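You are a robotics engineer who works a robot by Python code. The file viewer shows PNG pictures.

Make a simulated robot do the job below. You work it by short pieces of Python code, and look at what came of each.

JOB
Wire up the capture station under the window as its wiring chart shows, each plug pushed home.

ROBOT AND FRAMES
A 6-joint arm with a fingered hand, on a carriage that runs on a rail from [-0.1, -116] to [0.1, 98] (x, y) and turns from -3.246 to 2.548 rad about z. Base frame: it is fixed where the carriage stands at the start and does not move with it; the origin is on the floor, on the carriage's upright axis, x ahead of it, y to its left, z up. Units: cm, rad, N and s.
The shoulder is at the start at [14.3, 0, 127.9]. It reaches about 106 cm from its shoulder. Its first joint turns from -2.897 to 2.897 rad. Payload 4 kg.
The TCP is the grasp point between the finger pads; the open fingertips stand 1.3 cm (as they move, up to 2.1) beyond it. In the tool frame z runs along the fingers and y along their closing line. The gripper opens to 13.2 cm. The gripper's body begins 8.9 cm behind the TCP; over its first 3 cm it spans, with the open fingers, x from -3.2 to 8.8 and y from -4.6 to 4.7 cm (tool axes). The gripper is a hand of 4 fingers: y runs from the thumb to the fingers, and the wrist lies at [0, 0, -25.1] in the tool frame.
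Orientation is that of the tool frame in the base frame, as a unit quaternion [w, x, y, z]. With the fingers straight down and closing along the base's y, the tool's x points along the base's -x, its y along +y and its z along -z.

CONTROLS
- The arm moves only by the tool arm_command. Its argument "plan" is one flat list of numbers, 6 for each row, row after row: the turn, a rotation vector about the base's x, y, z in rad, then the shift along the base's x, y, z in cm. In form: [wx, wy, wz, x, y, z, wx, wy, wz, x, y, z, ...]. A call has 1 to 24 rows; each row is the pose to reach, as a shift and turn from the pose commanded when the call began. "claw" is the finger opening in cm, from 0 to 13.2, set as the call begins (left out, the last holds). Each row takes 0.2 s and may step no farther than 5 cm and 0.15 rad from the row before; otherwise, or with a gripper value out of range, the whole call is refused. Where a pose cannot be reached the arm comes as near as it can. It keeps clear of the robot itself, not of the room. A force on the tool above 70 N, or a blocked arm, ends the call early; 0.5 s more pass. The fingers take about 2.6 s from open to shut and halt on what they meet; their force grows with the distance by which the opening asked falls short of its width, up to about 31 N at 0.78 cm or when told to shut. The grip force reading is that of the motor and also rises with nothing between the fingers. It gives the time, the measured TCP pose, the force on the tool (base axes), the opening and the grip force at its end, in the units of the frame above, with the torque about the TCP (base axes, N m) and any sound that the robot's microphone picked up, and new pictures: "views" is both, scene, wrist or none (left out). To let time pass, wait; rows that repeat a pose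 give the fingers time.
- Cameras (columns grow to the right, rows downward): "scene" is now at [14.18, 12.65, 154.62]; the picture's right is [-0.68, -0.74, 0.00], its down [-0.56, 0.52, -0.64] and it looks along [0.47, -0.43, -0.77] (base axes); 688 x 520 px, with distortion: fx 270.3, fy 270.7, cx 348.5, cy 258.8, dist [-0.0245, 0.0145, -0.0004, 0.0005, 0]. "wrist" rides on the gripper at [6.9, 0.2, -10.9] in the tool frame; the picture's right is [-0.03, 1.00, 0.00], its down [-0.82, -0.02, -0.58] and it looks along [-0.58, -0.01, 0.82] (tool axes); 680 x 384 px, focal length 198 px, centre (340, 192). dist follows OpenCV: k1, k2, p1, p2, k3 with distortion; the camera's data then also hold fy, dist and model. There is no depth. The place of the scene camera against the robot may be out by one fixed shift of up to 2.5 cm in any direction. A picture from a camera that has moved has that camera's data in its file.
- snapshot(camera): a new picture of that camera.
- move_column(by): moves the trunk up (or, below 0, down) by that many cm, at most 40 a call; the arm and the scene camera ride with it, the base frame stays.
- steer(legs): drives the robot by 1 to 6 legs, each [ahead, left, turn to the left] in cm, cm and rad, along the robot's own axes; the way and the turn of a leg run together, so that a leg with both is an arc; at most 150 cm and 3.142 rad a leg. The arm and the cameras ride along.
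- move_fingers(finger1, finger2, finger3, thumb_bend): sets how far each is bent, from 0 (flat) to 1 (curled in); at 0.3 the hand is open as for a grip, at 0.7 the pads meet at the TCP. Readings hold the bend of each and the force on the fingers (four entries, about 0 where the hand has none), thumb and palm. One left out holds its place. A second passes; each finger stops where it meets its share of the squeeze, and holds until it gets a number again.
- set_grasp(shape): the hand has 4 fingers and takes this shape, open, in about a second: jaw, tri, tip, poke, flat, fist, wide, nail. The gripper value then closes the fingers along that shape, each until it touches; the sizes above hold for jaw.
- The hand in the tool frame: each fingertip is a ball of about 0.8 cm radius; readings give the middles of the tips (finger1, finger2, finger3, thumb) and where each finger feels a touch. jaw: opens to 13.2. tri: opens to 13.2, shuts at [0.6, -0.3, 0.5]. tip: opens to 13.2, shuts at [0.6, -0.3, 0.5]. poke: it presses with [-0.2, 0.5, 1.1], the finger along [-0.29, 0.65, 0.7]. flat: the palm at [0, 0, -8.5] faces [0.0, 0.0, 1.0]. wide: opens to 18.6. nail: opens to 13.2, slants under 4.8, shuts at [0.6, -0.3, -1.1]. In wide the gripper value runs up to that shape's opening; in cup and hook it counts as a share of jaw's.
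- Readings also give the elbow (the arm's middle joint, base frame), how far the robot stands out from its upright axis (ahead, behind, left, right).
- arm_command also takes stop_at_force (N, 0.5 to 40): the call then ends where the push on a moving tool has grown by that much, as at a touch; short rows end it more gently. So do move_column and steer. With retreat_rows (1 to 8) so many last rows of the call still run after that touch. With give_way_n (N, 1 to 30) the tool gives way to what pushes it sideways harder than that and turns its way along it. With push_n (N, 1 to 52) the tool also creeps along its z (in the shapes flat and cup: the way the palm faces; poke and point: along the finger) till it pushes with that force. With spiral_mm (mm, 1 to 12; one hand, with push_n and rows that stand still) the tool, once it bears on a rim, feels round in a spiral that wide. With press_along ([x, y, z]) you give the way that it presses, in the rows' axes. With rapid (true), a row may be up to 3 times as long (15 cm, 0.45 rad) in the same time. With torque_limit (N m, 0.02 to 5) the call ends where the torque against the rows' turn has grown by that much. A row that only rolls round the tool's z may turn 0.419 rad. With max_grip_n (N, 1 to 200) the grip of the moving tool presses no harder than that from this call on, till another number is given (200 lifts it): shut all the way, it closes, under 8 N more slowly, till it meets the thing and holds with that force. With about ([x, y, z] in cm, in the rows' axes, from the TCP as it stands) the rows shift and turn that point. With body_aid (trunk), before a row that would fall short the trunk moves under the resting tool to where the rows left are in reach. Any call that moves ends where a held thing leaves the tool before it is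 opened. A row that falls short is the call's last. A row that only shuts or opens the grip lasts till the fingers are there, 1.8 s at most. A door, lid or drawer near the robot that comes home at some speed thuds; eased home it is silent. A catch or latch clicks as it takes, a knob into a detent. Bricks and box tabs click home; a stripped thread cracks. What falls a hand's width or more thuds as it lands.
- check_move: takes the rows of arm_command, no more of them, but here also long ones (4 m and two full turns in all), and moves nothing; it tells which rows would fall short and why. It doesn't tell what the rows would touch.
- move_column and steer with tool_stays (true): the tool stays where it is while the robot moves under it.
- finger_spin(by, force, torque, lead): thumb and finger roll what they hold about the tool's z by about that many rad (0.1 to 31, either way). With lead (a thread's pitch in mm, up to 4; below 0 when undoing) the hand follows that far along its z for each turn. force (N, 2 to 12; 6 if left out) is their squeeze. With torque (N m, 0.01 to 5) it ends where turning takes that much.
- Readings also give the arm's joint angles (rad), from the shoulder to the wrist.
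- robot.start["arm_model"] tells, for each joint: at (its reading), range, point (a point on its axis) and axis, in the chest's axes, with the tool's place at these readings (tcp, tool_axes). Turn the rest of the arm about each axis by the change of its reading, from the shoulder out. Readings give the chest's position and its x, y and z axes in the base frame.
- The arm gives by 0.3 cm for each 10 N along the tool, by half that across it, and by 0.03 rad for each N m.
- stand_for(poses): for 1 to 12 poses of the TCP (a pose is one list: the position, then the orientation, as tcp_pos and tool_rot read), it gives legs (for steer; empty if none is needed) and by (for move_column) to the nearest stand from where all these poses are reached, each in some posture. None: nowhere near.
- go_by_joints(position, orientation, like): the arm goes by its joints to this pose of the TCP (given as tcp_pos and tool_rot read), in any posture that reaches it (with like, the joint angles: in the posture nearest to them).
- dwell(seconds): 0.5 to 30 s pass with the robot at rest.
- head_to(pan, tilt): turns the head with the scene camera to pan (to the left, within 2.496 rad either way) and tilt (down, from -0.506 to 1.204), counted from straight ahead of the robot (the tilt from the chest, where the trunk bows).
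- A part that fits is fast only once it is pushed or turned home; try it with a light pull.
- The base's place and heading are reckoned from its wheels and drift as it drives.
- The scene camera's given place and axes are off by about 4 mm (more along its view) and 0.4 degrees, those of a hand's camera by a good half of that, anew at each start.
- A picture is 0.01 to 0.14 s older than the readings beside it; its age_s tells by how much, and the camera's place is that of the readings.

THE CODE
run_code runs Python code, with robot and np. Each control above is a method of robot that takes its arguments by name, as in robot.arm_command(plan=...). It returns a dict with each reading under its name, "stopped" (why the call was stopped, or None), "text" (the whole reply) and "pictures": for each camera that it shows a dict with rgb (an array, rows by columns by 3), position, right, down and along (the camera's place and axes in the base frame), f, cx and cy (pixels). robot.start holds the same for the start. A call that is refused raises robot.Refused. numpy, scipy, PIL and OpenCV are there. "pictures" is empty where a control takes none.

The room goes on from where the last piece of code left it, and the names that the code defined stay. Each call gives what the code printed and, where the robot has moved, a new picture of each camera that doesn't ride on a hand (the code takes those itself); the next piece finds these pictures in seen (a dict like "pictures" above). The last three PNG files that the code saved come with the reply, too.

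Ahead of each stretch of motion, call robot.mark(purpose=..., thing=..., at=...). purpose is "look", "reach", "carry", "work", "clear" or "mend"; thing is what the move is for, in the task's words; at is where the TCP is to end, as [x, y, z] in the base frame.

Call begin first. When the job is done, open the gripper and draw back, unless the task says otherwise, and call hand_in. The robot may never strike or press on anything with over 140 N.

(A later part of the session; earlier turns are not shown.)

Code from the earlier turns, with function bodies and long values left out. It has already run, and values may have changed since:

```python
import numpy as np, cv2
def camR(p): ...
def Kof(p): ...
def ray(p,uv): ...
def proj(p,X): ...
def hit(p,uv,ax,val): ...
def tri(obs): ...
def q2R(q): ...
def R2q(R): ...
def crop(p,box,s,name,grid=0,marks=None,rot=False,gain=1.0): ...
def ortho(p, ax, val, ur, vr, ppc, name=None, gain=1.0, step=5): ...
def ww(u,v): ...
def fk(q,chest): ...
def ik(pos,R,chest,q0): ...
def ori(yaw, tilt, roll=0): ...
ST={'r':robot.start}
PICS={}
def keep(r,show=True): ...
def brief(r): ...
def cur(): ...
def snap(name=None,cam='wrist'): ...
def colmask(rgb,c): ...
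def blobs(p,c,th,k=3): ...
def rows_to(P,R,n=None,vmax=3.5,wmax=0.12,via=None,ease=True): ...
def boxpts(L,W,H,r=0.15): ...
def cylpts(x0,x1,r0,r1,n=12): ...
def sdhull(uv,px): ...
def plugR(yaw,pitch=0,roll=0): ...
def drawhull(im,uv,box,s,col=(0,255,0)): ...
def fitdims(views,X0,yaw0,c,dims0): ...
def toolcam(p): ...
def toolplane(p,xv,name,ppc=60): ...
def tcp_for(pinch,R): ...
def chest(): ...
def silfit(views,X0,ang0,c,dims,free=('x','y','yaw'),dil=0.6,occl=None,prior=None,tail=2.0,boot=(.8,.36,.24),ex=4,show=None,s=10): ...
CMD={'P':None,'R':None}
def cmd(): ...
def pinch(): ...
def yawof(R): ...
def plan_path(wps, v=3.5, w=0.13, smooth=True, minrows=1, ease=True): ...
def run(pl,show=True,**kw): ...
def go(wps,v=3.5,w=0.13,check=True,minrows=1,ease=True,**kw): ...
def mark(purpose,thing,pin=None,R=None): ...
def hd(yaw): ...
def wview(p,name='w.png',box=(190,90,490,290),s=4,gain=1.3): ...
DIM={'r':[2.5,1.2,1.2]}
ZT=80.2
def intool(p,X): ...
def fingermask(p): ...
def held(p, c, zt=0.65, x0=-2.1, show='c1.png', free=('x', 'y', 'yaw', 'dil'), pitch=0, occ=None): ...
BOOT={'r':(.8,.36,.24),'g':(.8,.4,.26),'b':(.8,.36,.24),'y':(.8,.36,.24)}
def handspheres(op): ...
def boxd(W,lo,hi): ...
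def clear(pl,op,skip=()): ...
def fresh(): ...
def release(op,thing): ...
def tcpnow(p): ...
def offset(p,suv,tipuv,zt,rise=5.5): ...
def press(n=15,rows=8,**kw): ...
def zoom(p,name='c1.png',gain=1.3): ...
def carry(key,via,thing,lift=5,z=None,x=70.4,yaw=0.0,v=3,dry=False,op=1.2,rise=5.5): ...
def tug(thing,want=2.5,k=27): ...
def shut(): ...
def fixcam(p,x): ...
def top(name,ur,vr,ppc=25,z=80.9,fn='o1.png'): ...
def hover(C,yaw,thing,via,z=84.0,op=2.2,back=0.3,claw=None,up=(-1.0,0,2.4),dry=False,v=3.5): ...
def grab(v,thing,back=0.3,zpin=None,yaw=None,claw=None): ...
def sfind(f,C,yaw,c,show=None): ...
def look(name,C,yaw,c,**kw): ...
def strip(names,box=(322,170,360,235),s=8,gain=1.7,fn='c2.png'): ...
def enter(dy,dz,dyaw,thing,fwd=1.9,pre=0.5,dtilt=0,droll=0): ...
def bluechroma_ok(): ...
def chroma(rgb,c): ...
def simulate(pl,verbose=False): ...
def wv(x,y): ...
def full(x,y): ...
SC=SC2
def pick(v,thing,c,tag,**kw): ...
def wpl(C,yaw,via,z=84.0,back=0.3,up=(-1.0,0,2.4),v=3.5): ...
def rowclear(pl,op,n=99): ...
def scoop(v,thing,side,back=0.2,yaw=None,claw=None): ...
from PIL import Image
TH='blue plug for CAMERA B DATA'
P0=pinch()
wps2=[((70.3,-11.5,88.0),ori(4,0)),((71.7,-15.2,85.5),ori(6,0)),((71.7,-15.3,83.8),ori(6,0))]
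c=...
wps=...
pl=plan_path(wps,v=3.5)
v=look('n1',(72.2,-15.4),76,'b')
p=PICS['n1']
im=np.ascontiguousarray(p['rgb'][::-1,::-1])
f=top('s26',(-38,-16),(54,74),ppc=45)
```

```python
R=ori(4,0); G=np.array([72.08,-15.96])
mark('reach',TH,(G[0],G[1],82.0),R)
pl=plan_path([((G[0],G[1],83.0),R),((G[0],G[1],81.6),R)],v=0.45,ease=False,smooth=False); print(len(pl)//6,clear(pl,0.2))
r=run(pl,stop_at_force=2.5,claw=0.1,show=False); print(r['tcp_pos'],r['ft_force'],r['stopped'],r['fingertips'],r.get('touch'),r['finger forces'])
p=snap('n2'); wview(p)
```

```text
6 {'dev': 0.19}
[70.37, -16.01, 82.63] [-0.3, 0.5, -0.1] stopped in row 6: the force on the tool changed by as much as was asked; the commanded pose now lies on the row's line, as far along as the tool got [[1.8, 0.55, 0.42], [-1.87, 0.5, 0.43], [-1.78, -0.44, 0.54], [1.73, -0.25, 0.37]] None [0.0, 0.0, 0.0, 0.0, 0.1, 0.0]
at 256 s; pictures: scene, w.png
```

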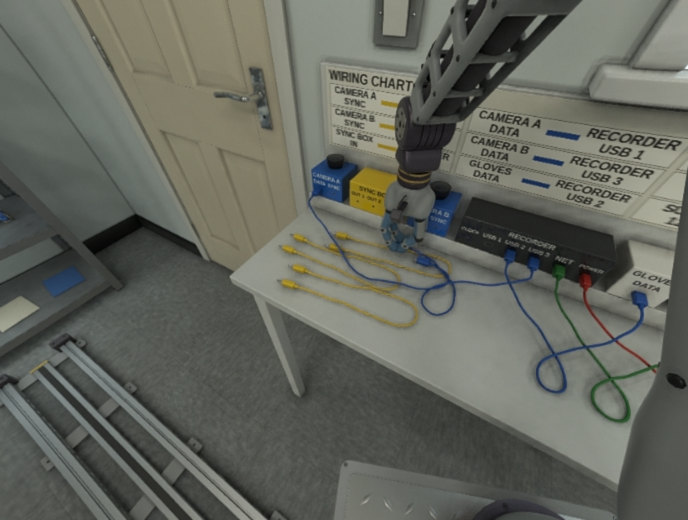

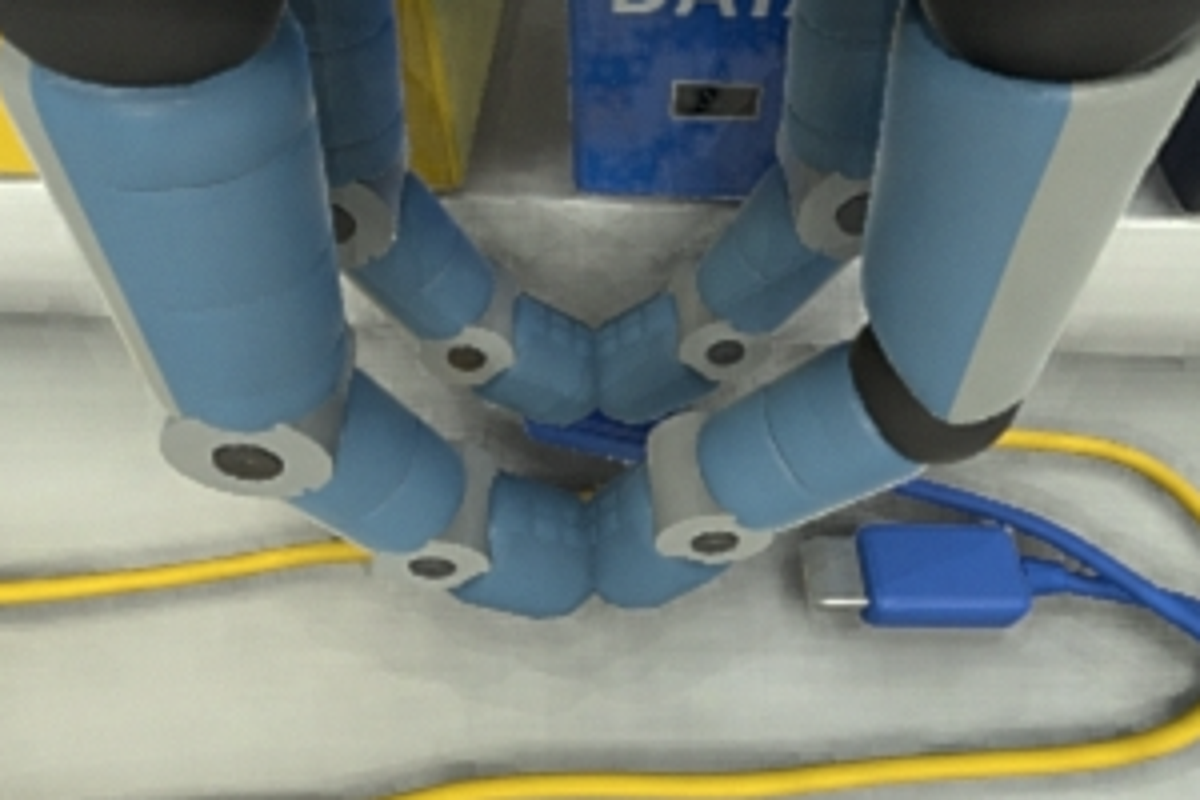

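```python
CMD['P']=None; P0=pinch(); z=P0[2]-0.06; print(P0)
wps=[((71.3,-15.1,z),ori(-6,0)),((70.3,-13.5,z),ori(-24,0)),((69.8,-12.3,z),ori(-40,0))]
pl=plan_path(wps,v=0.55,w=0.085,ease=False); pl=[0,0,0,0,0,-0.06]*2+list(pl); print(len(pl)//6,clear(pl,0.65),simulate(pl))
mark('work',TH+', slide it clear of the shelf',wps[-1][0],wps[-1][1])
r=run(pl,push_n=3,claw=0.65,show=False); CMD['P']=None; print(r['tcp_pos'],r['ft_force'],r['stopped'],r['fingertips'],r.get('touch'),r['finger forces'])
p=snap('n3'); wview(p); f=top('s27',(-34,2),(54,76),ppc=35)
```

```text
[ 72.19850759 -15.87330965  82.04112334]
12 {'dev': 0.12} step 0.09 margin 0.67 minj6 0.74 q [-0.39  0.53  0.    1.83 -0.    0.78 -0.11]
[68.46, -11.15, 82.14] [0.7, 0.0, 0.8] None [[1.84, 1.17, 0.53], [-1.74, 1.09, 0.55], [-1.77, -1.09, 0.45], [1.77, -1.1, 0.49]] None [0.0, 0.1, 0.0, 0.0, 0.0, 0.0]
at 259 s; pictures: scene, w.png, o1.png
```

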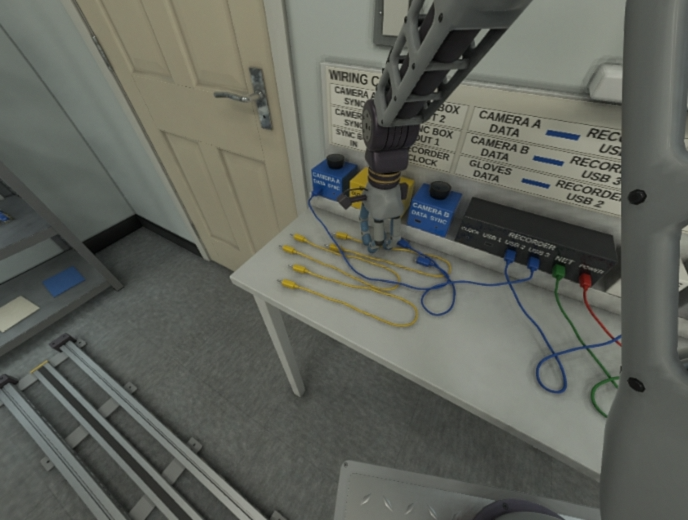

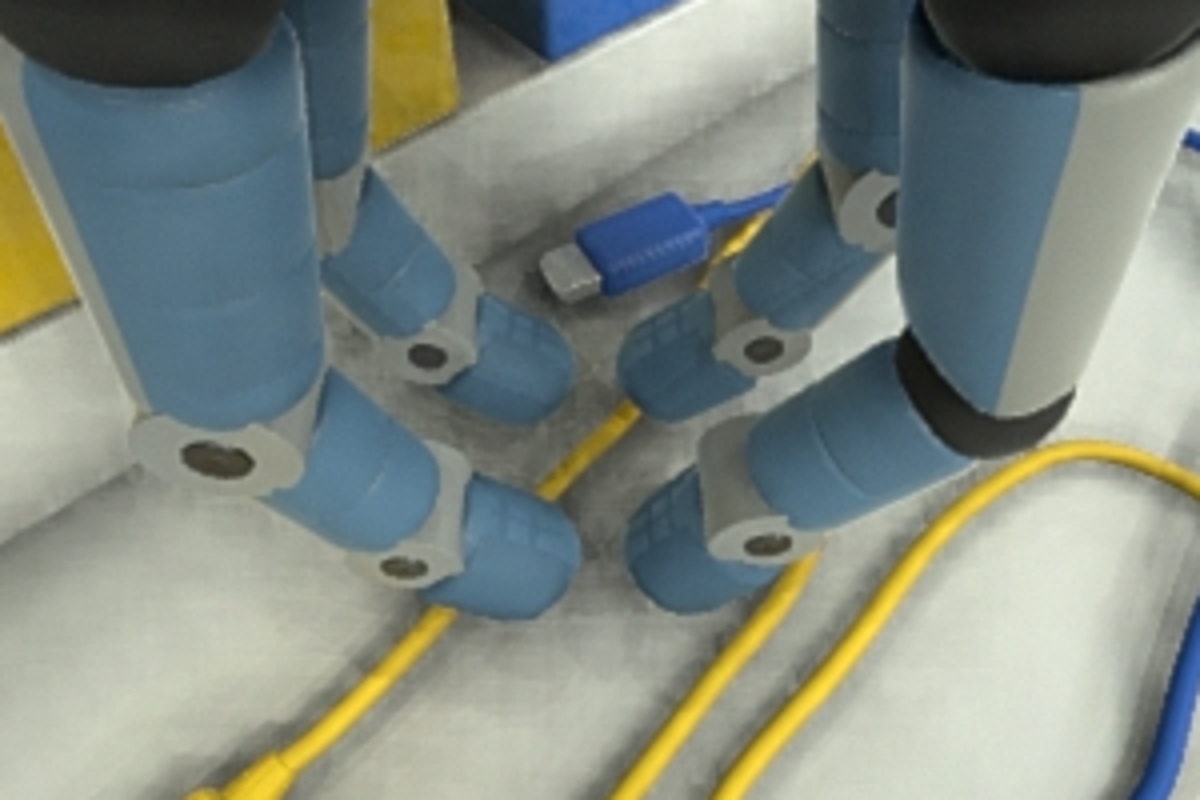

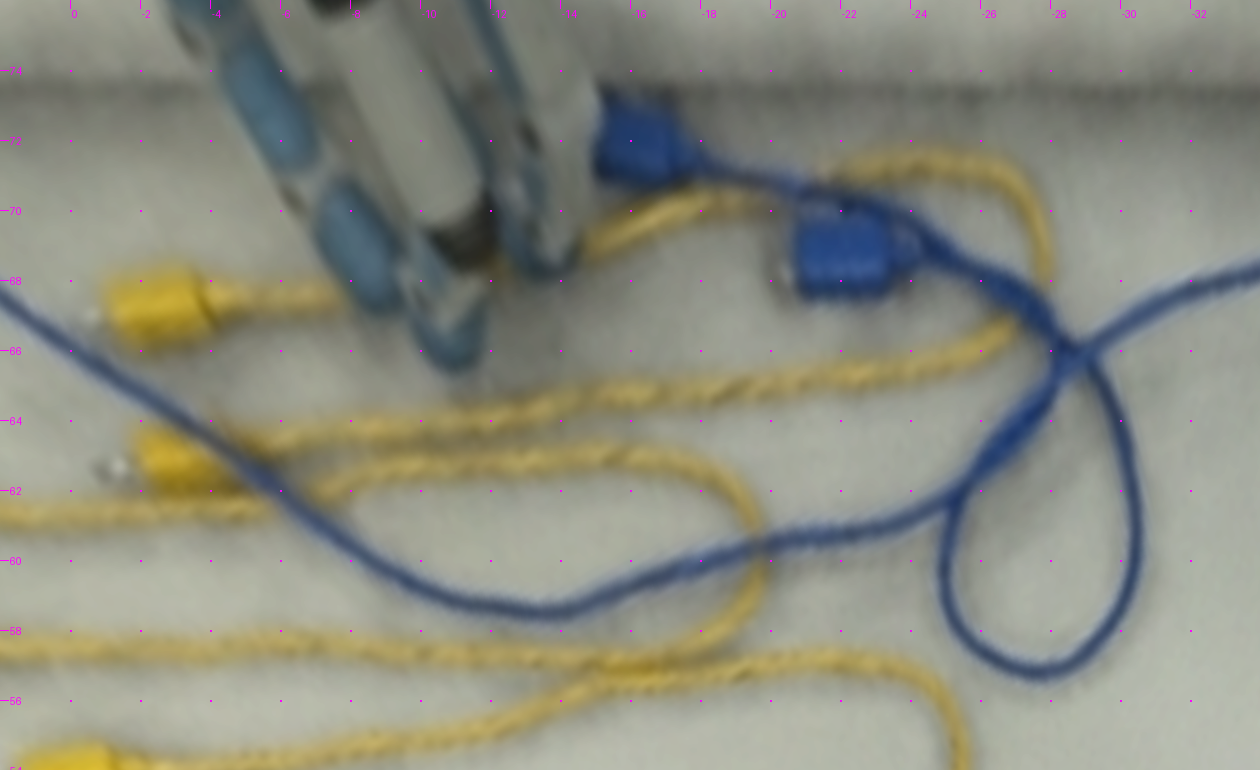

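```python
print(ST['r']['text'][-400:])
p=PICS['n3']; v,c=silfit([p],[72.2,-15.9,80.75],[76,0,0],'b',DIM['b'],free=('x','y','yaw','dil'),tail=0.5,show='c1.png',occl=[fingermask(p)],dil=0.1,boot=BOOT['b']); print(v.round(2),c)
CMD['P']=None; P0=pinch(); G=v[:2]+[0.0,0]; G[0]=min(G[0],72.2); R=ori(2,0)
wps=[((69.9,-12.6,82.7),ori(-33,0)),((70.9,-14.8,83.0),ori(-10,0)),((G[0],G[1],82.7),R)]
pl=plan_path(wps,v=1.5); print(len(pl)//6,clear(pl,0.4))
mark('mend',TH+', slide it clear of the shelf',(G[0],G[1],82.0),R)
r=go(wps,v=1.5,claw=0.3); fresh(); print(r['fingertips'],pinch())
pl=plan_path([((G[0],G[1],82.45),R),((G[0],G[1],81.6),R)],v=0.35,ease=False,smooth=False)
r=run(pl,stop_at_force=2.5,show=False); print(r['tcp_pos'],r['ft_force'],bool(r['stopped']),r['fingertips'],r.get('touch'),r['finger forces'])
p=snap('n4'); wview(p)
```

```text
1, 0.539, 0.0, 1.838, 0.0, 0.77, -0.112]
elbow: [47.58, -31.09, 131.46]
joints allow a turn about the tool's z of: [3.142, -2.793]
trunk travel left (down, up): [-28.7, 34.2]
robot x, y, heading: [-0.05, -59.7, 0.367]
stands out: [87.6, 40.8, 173.2, 78.7]
chest position: [29.17, -48.44, 97.14]
chest axes: [[0.933, 0.3599, 0.0], [-0.3599, 0.933, 0.0], [0.0, 0.0, 1.0]]
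head pan, tilt: [0.148, 0.798]
[ 72.04 -15.72  80.75  75.96   0.     0.     2.4    1.55   1.1   -0.15] 7.098694591678652
7 {'dev': 0.48}
t 261.0 stop None tcp [70.17, -15.75, 83.12] F [0.0, 0.4, -0.1] T [-0.02, -0.03, -0.02] w 0.27 gf 0.0 q [-0.304, 0.49, 0.0, 1.89, 0.003, 0.759, -0.944]
    {"joints allow a turn about the tool's z of": [3.84, -1.92]}
[[1.81, 0.92, 0.54], [-1.81, 0.93, 0.42], [-1.87, -0.86, 0.48], [1.87, -1.0, 0.53]] [ 71.98402561 -15.61860065  82.4850928 ]
[70.26, -15.73, 82.6] [0.4, 0.3, 1.4] True [[1.81, 0.92, 0.54], [-1.81, 0.93, 0.42], [-1.77, -1.01, 0.43], [1.87, -1.0, 0.53]] [None, [-1.79, 0.86, 1.55], None, None] [0.1, 1.1, 0.2, 0.0, 0.0, 0.0]
at 262 s; pictures: scene, c1.png, w.png
```

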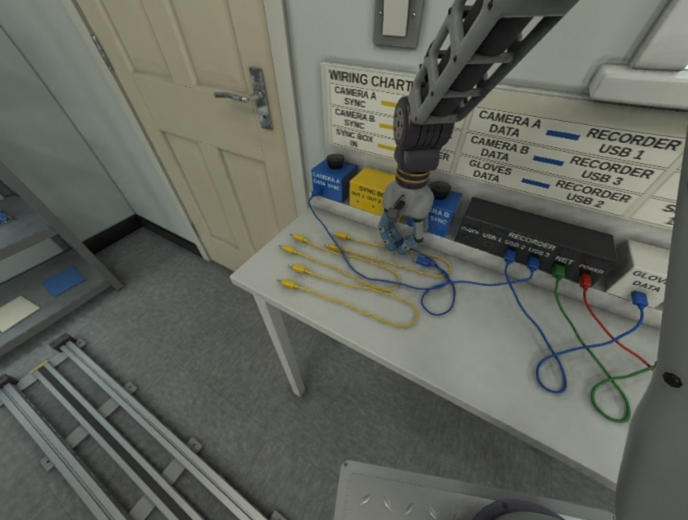

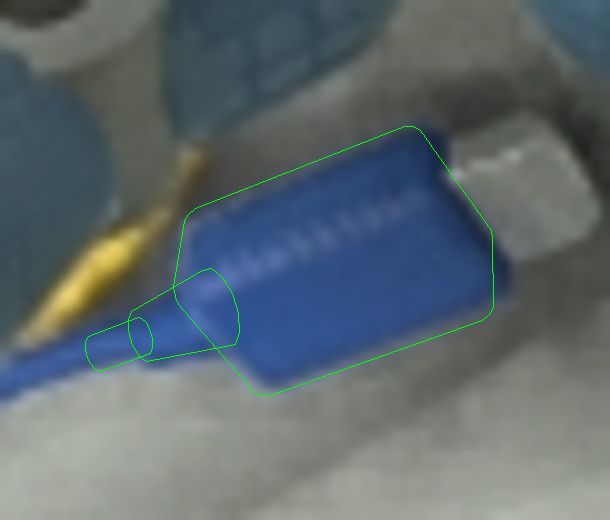

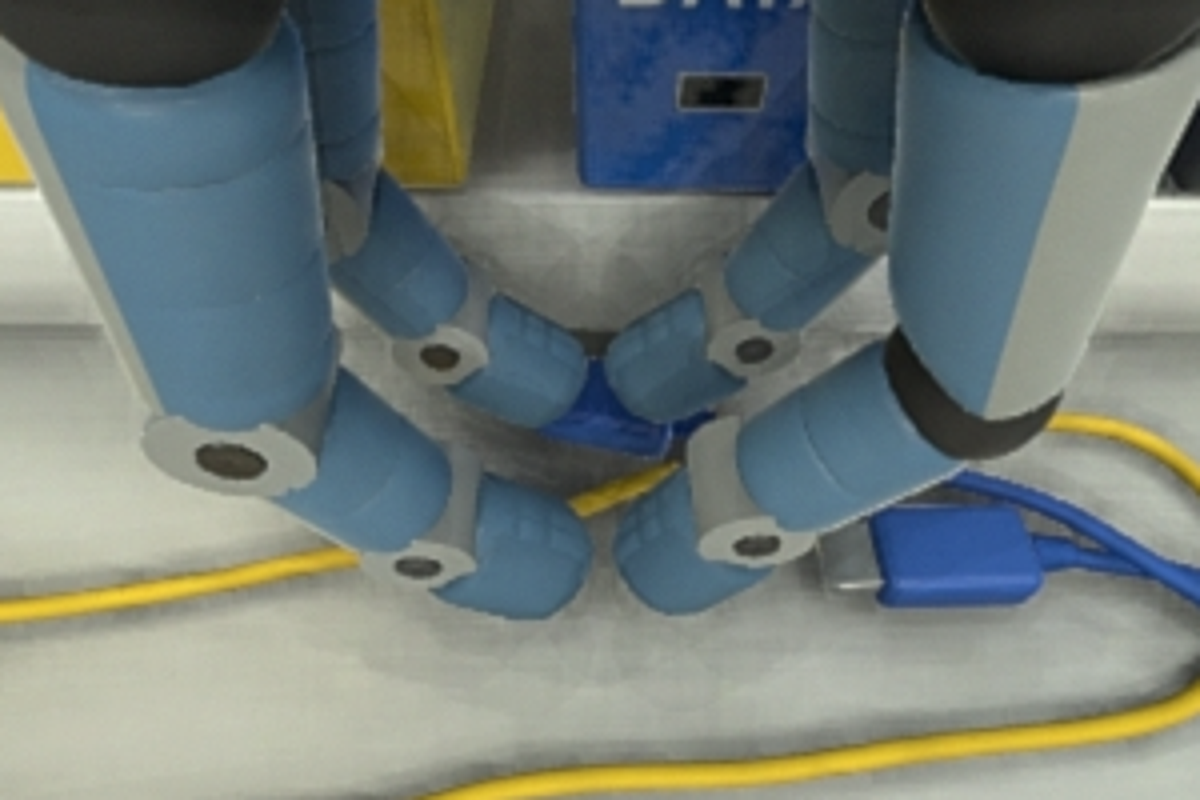

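```python
CMD['P']=None; P0=pinch(); z=P0[2]-0.12; print(P0)
wps=[((P0[0]-0.9,P0[1]+0.6,z),ori(-6,0))]
pl=plan_path(wps,v=0.35,w=0.085,ease=False); pl=[0,0,0,0,0,-0.12]*3+list(pl); print(len(pl)//6,clear(pl,0.3))
mark('work',TH+', slide it clear of the shelf',(69.8,-12.3,z),ori(-40,0))
r=run(pl,push_n=4,show=False); print(r['tcp_pos'],r['ft_force'],r['stopped'],r['fingertips'],r.get('touch'),r['finger forces']); print(r['text'][-200:])
p=snap('n5'); wview(p)
def plugfit(p,C,yaw,c,show='c1.png'):
    v,cost=silfit([p],[C[0],C[1],ZT+DIM[c][2]/2],[yaw,0,0],c,DIM[c],free=('x','y','yaw','dil'),tail=0.5,show=show,occl=[fingermask(p)],dil=0.1,boot=BOOT[c]); print('plug',v[:4].round(2),round(cost,1)); return v
```

```text
[ 72.08761128 -15.664163    81.99634239]
7 {'dev': 0.29}
[69.38, -14.89, 82.56] [0.2, -1.0, 4.6] None [[1.81, 0.92, 0.54], [-1.81, 0.93, 0.42], [-1.83, -0.7, 0.5], [1.87, -1.0, 0.53]] [None, [-2.37, 0.75, 1.4], [-2.32, -0.66, 1.46], None] [0.0, 1.2, 3.9, 0.0, 0.1, 0.0]
.7, 0.367]
stands out: [86.8, 40.8, 173.2, 78.7]
chest position: [29.16, -48.45, 97.15]
chest axes: [[0.933, 0.36, 0.0002], [-0.36, 0.933, 0.0], [-0.0001, -0.0001, 1.0]]
head pan, tilt: [0.148, 0.798]
at 264 s; pictures: scene, w.png
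```

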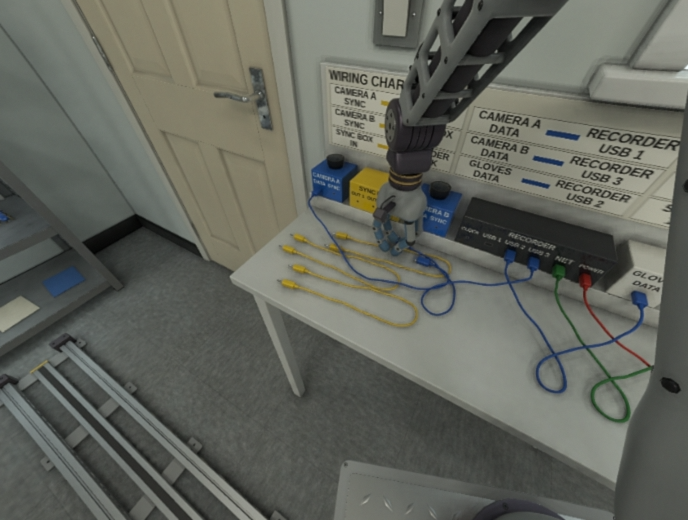

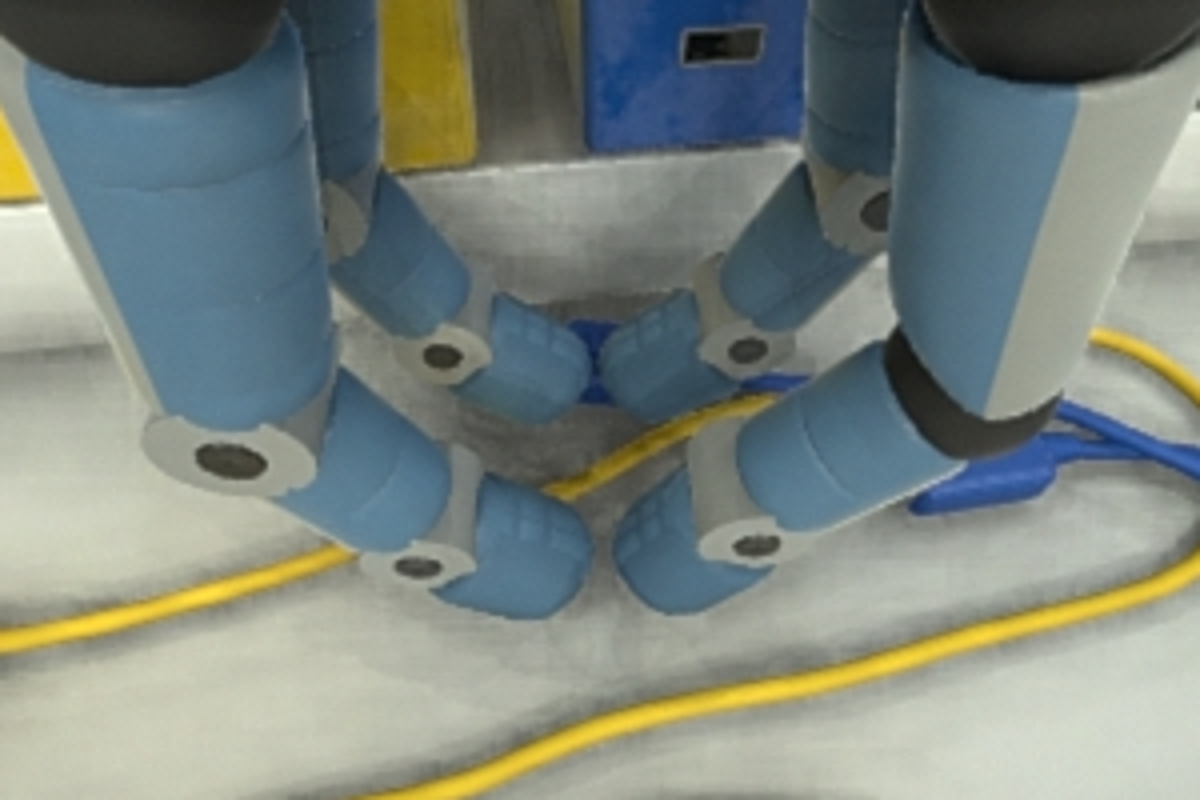

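```python
print(ori(0,4).apply([0,0,1]))
p=PICS['n5']
def w2uv(x,y,box=(190,90,490,290),s=4): return (679-(box[0]+x/s),383-(box[1]+y/s))
for xy in [(560,300),(660,293),(100,345),(1150,243)]: print('shelf foot',hit(p,w2uv(*xy),2,80.15).round(2))
p=PICS['n4']
for xy in [(590,330),(60,325),(1150,335)]: print('shelf foot',hit(p,w2uv(*xy),2,80.15).round(2))
for xy in [(420,187),(680,190)]: print('device foot',hit(p,w2uv(*xy),2,84.2).round(2))
print('B DATA',hit(p,w2uv(722,93),0,74.2).round(2))
p=PICS['n3']; ortho(p,2,80.7,(-24,-8),(64,76),60,'o1.png',gain=1.3,step=1)
p=PICS['n4']; ortho(p,2,80.7,(-24,-8),(64,76),60,'o2.png',gain=1.3,step=1)
```

```text
[ 0.06975647  0.         -0.99756405]
shelf foot [ 74.86 -14.91  80.15]
shelf foot [ 74.78 -17.2   80.15]
shelf foot [74.81 -4.9  80.15]
shelf foot [ 74.9  -29.24  80.15]
shelf foot [ 74.86 -15.6   80.15]
shelf foot [74.9  -3.85 80.15]
shelf foot [ 74.84 -27.88  80.15]
device foot [ 74.7 -12.6  84.2]
device foot [ 74.66 -17.22  84.2 ]
B DATA [ 74.2  -17.64  86.42]
at 264 s; pictures: o1.png, o2.png
```

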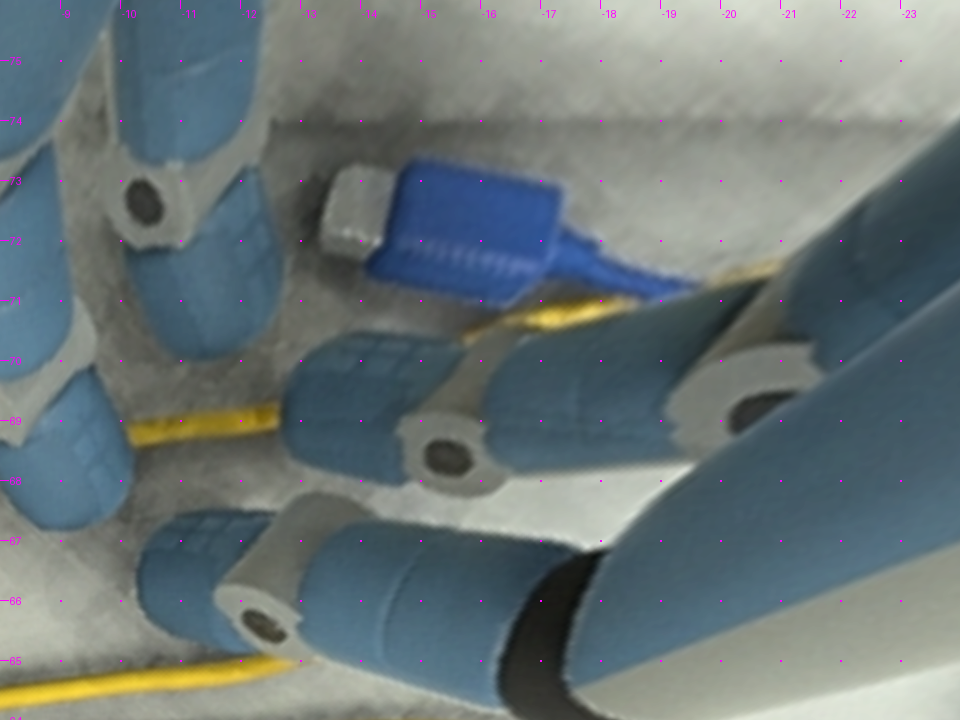

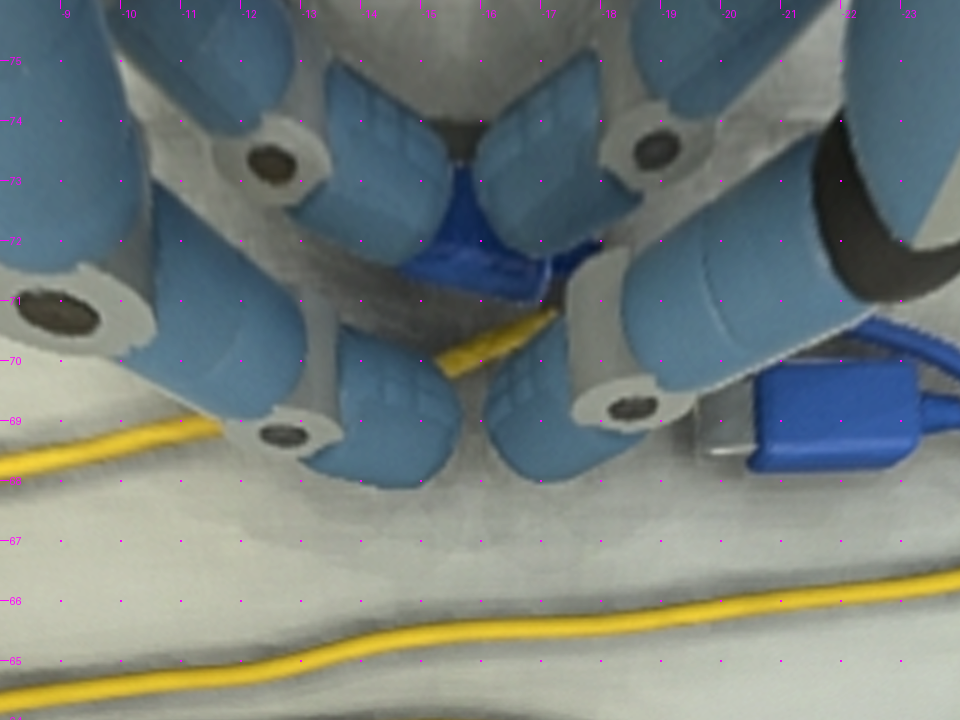

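```python
CMD['P']=None; fresh(); P0=pinch(); print(P0); R=ori(0,4)
wps=[(P0+[0.1,-0.2,0.8],ori(-5,1)),((72.4,-17.5,82.9),ori(0,4)),((72.9,-18.1,82.5),R)]
pl=plan_path(wps,v=1.2); print(len(pl)//6,clear(pl,0.1))
mark('reach',TH+', hook it out from the shelf',(72.95,-18.1,81.25),R)
r=go(wps,v=1.2,claw=0.1); fresh(); print(pinch())
pl=plan_path([((72.95,-18.1,82.1),R),((72.95,-18.1,81.22),R)],v=0.4,ease=False,smooth=False)
r=run(pl,stop_at_force=2.5,show=False); print(r['tcp_pos'],r['ft_force'],bool(r['stopped']),r.get('touch'),r['finger forces']); fresh(); print(pinch())
p=snap('n6'); wview(p)
```

```text
[ 71.19963829 -15.15021439  81.95332767]
5 {'dev': 0.45}
t 265.7 stop None tcp [71.13, -18.05, 82.65] F [-0.3, 0.5, 0.2] T [0.0, -0.02, 0.01] w 0.0 gf 30.9 q [-0.274, 0.463, 0.0, 1.958, -0.052, 0.67, -0.887]
    {"joints allow a turn about the tool's z of": [3.84, -2.094]}
[ 72.9433753  -18.06828196  82.13760469]
[71.15, -18.12, 82.26] [-0.3, -0.4, 0.7] True None [0.0, 0.0, 0.0, 0.1, 0.2, 0.0]
[ 72.99356988 -18.14102459  81.69791   ]
at 267 s; pictures: scene, w.png
```

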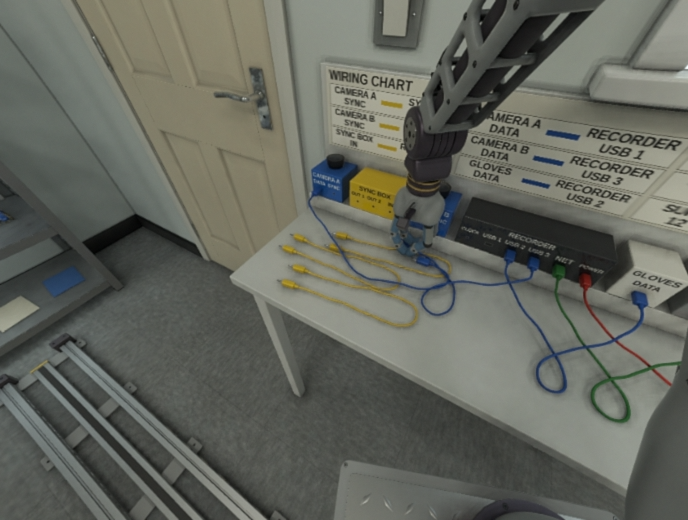

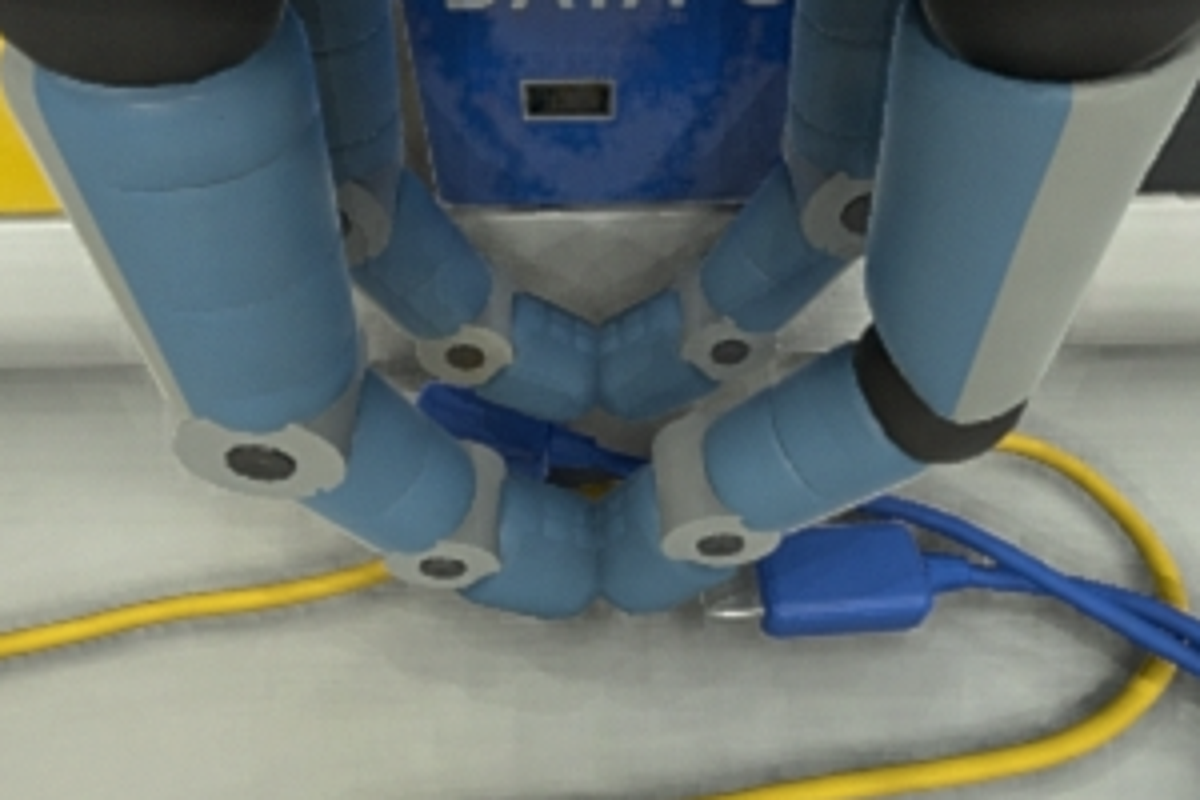

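```python
P0=pinch(); R=ori(-4,3.5)
wps=[((73.0,-18.5,81.72),R),((73.0,-18.55,81.25),R),((72.2,-18.2,81.2),ori(-4,2.5)),((71.2,-17.6,81.15),ori(-4,1))]
pl=plan_path(wps,v=0.42,ease=False,smooth=False); print(len(pl)//6,clear(pl,0.0))
mark('work',TH+', hook it out from the shelf',(69.5,-16.7,81.15),ori(-4,0))
r=run(pl,stop_at_force=3,show=False); print(r['tcp_pos'],r['ft_force'],bool(r['stopped']),r.get('touch'),r['finger forces']); fresh(); print(pinch())
p=snap('n7'); wview(p); f=top('s28',(-30,-4),(58,76),ppc=45)
```

```text
7 {'dev': -0.09}
[70.9, -18.4, 81.82] [0.8, -0.1, 0.0] True None [0.0, 0.0, 0.0, 0.0, 0.0, 0.0]
[ 72.67979266 -18.55212044  81.24963115]
at 268 s; pictures: scene, w.png, o1.png
```

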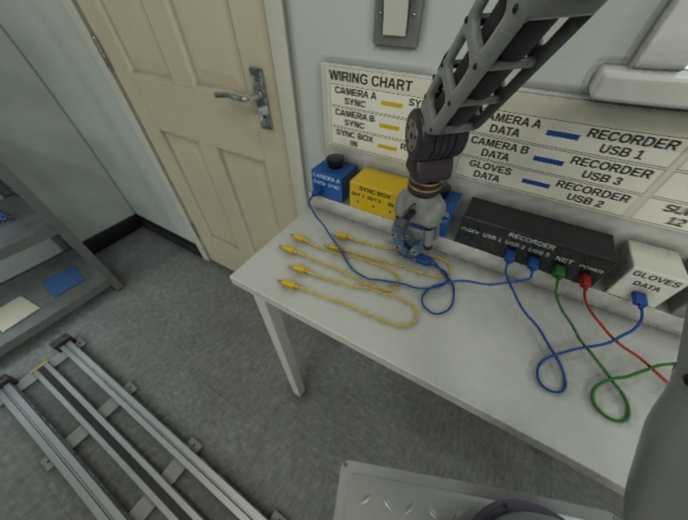

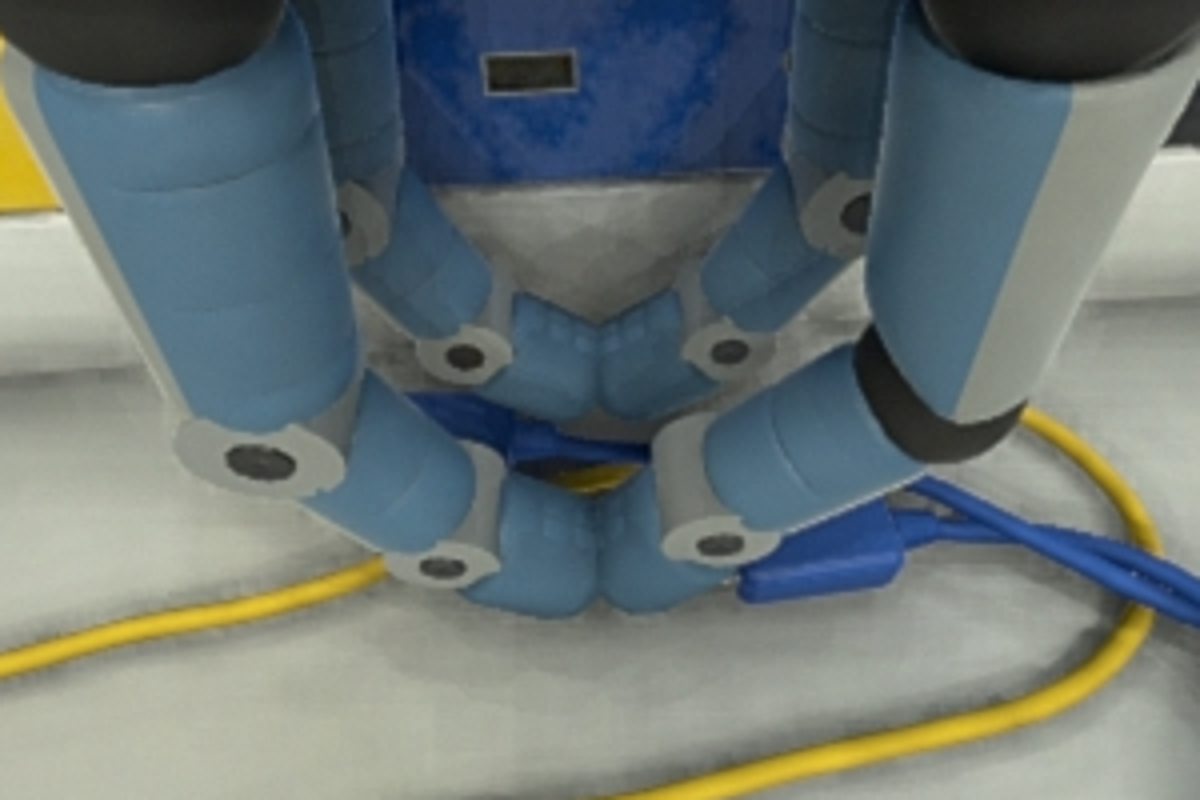

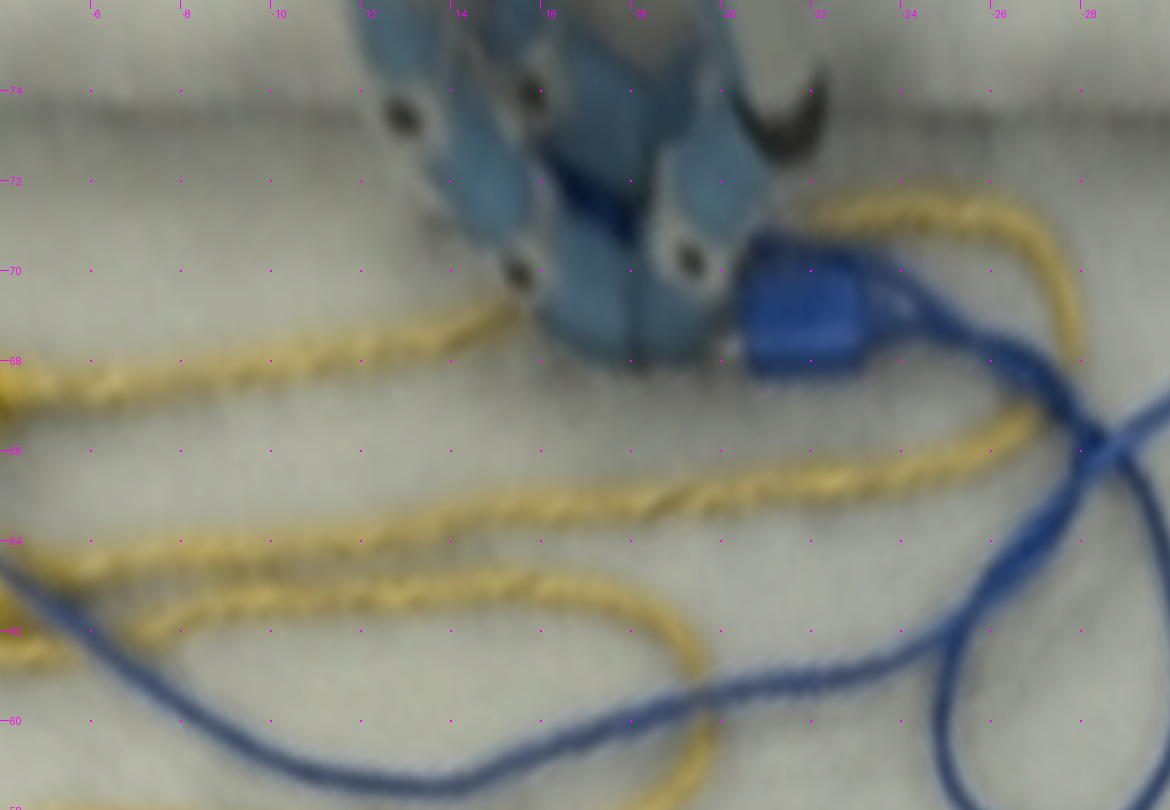

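```python
P0=pinch(); print(P0)
wps=[((72.2,-18.58,81.25),ori(-4,1.5)),((71.3,-18.55,81.15),ori(-5,0))]
pl=plan_path(wps,v=0.35,ease=False,smooth=False); print(len(pl)//6,clear(pl,0.0))
r=run(pl,stop_at_force=5,show=False); print(r['tcp_pos'],r['ft_force'],r['stopped'],r.get('touch'),r['finger forces']); fresh(); print(pinch())
p=snap('n8'); wview(p); f=top('s29',(-30,-4),(58,76),ppc=45)
```

```text
[ 72.67979266 -18.55212044  81.24963115]
4 {'dev': 0.23}
[69.62, -18.42, 81.81] [0.4, -0.1, 0.7] None None [0.1, 0.0, 0.0, 0.1, 0.1, 0.0]
[ 71.44632075 -18.52129242  81.18066696]
at 270 s; pictures: scene, w.png, o1.png
```

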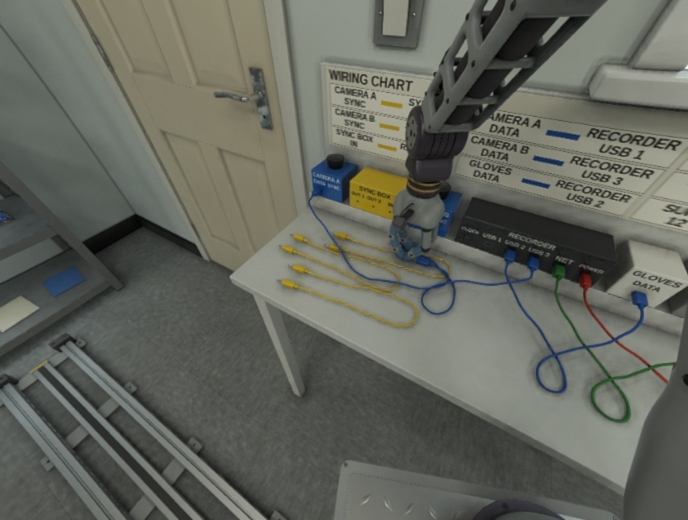

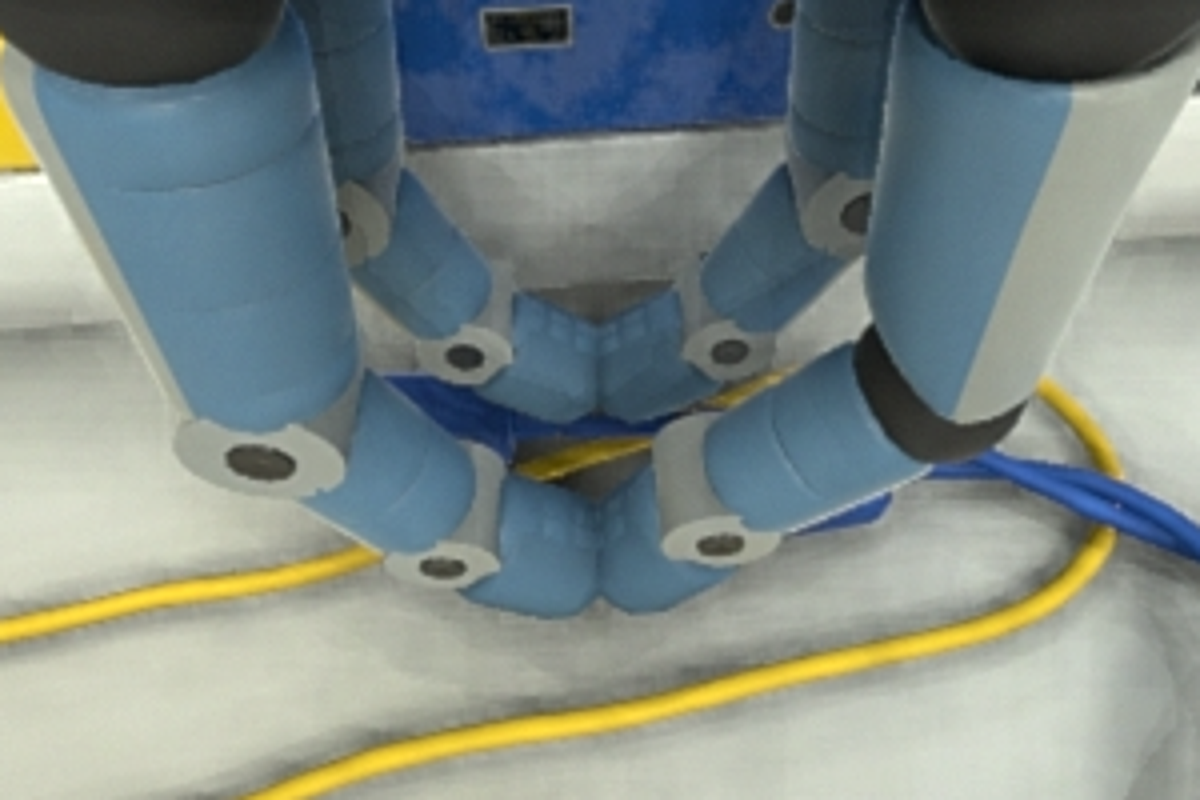

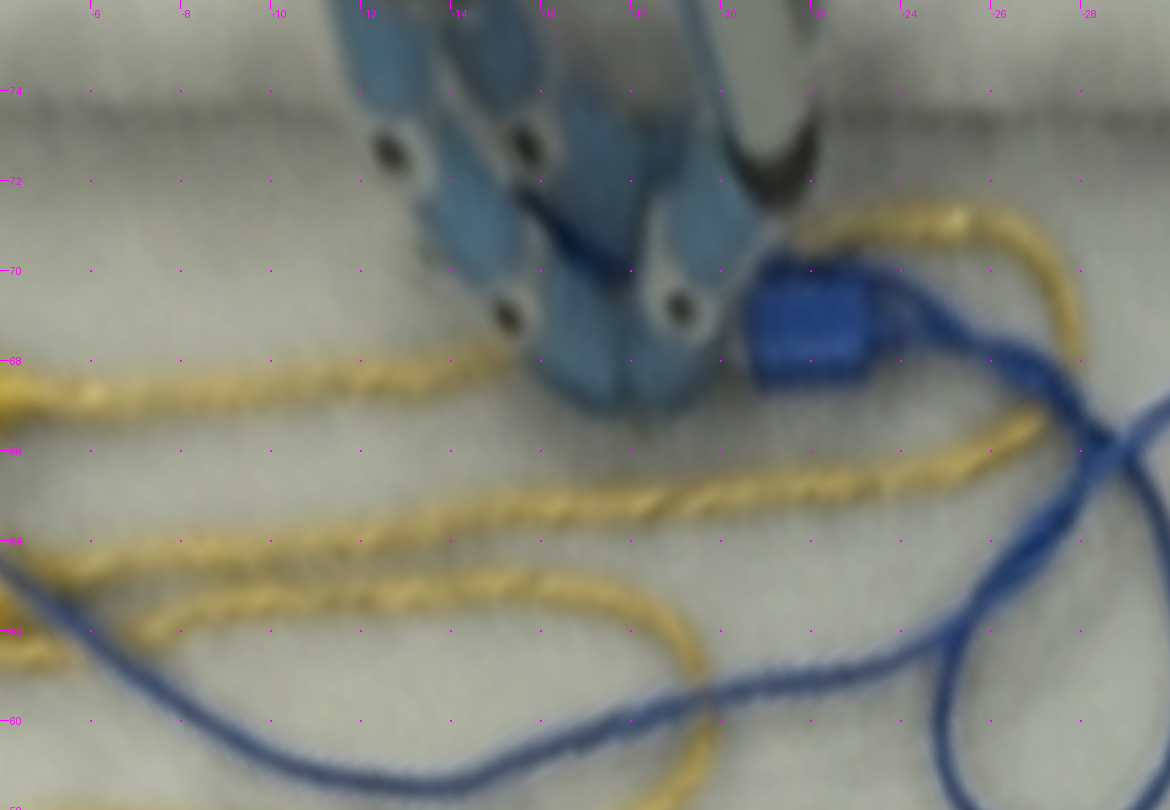

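```python
wps=[((70.3,-18.35,81.1),ori(-6,0)),((69.3,-18.0,81.1),ori(-8,0))]
pl=plan_path(wps,v=0.45,ease=False,smooth=False); print(len(pl)//6,clear(pl,0.0))
r=run(pl,stop_at_force=5,show=False); print(r['tcp_pos'],r['ft_force'],r['stopped'],r.get('touch'),r['finger forces']); fresh(); print(pinch())
p=snap('n9'); wview(p); ortho(p,2,80.7,(-26,-8),(62,76),55,'o2.png',gain=1.4,step=1); f=top('s30',(-30,-4),(58,76),ppc=45)
```

```text
5 {'dev': 0.97}
[67.73, -17.61, 81.78] [-0.4, 0.3, -1.1] None None [0.0, 0.0, 0.1, 0.0, 0.0, 0.0]
[ 69.45339787 -17.92455601  81.16095146]
at 271 s; pictures: scene, w.png, o2.png, o1.png
```

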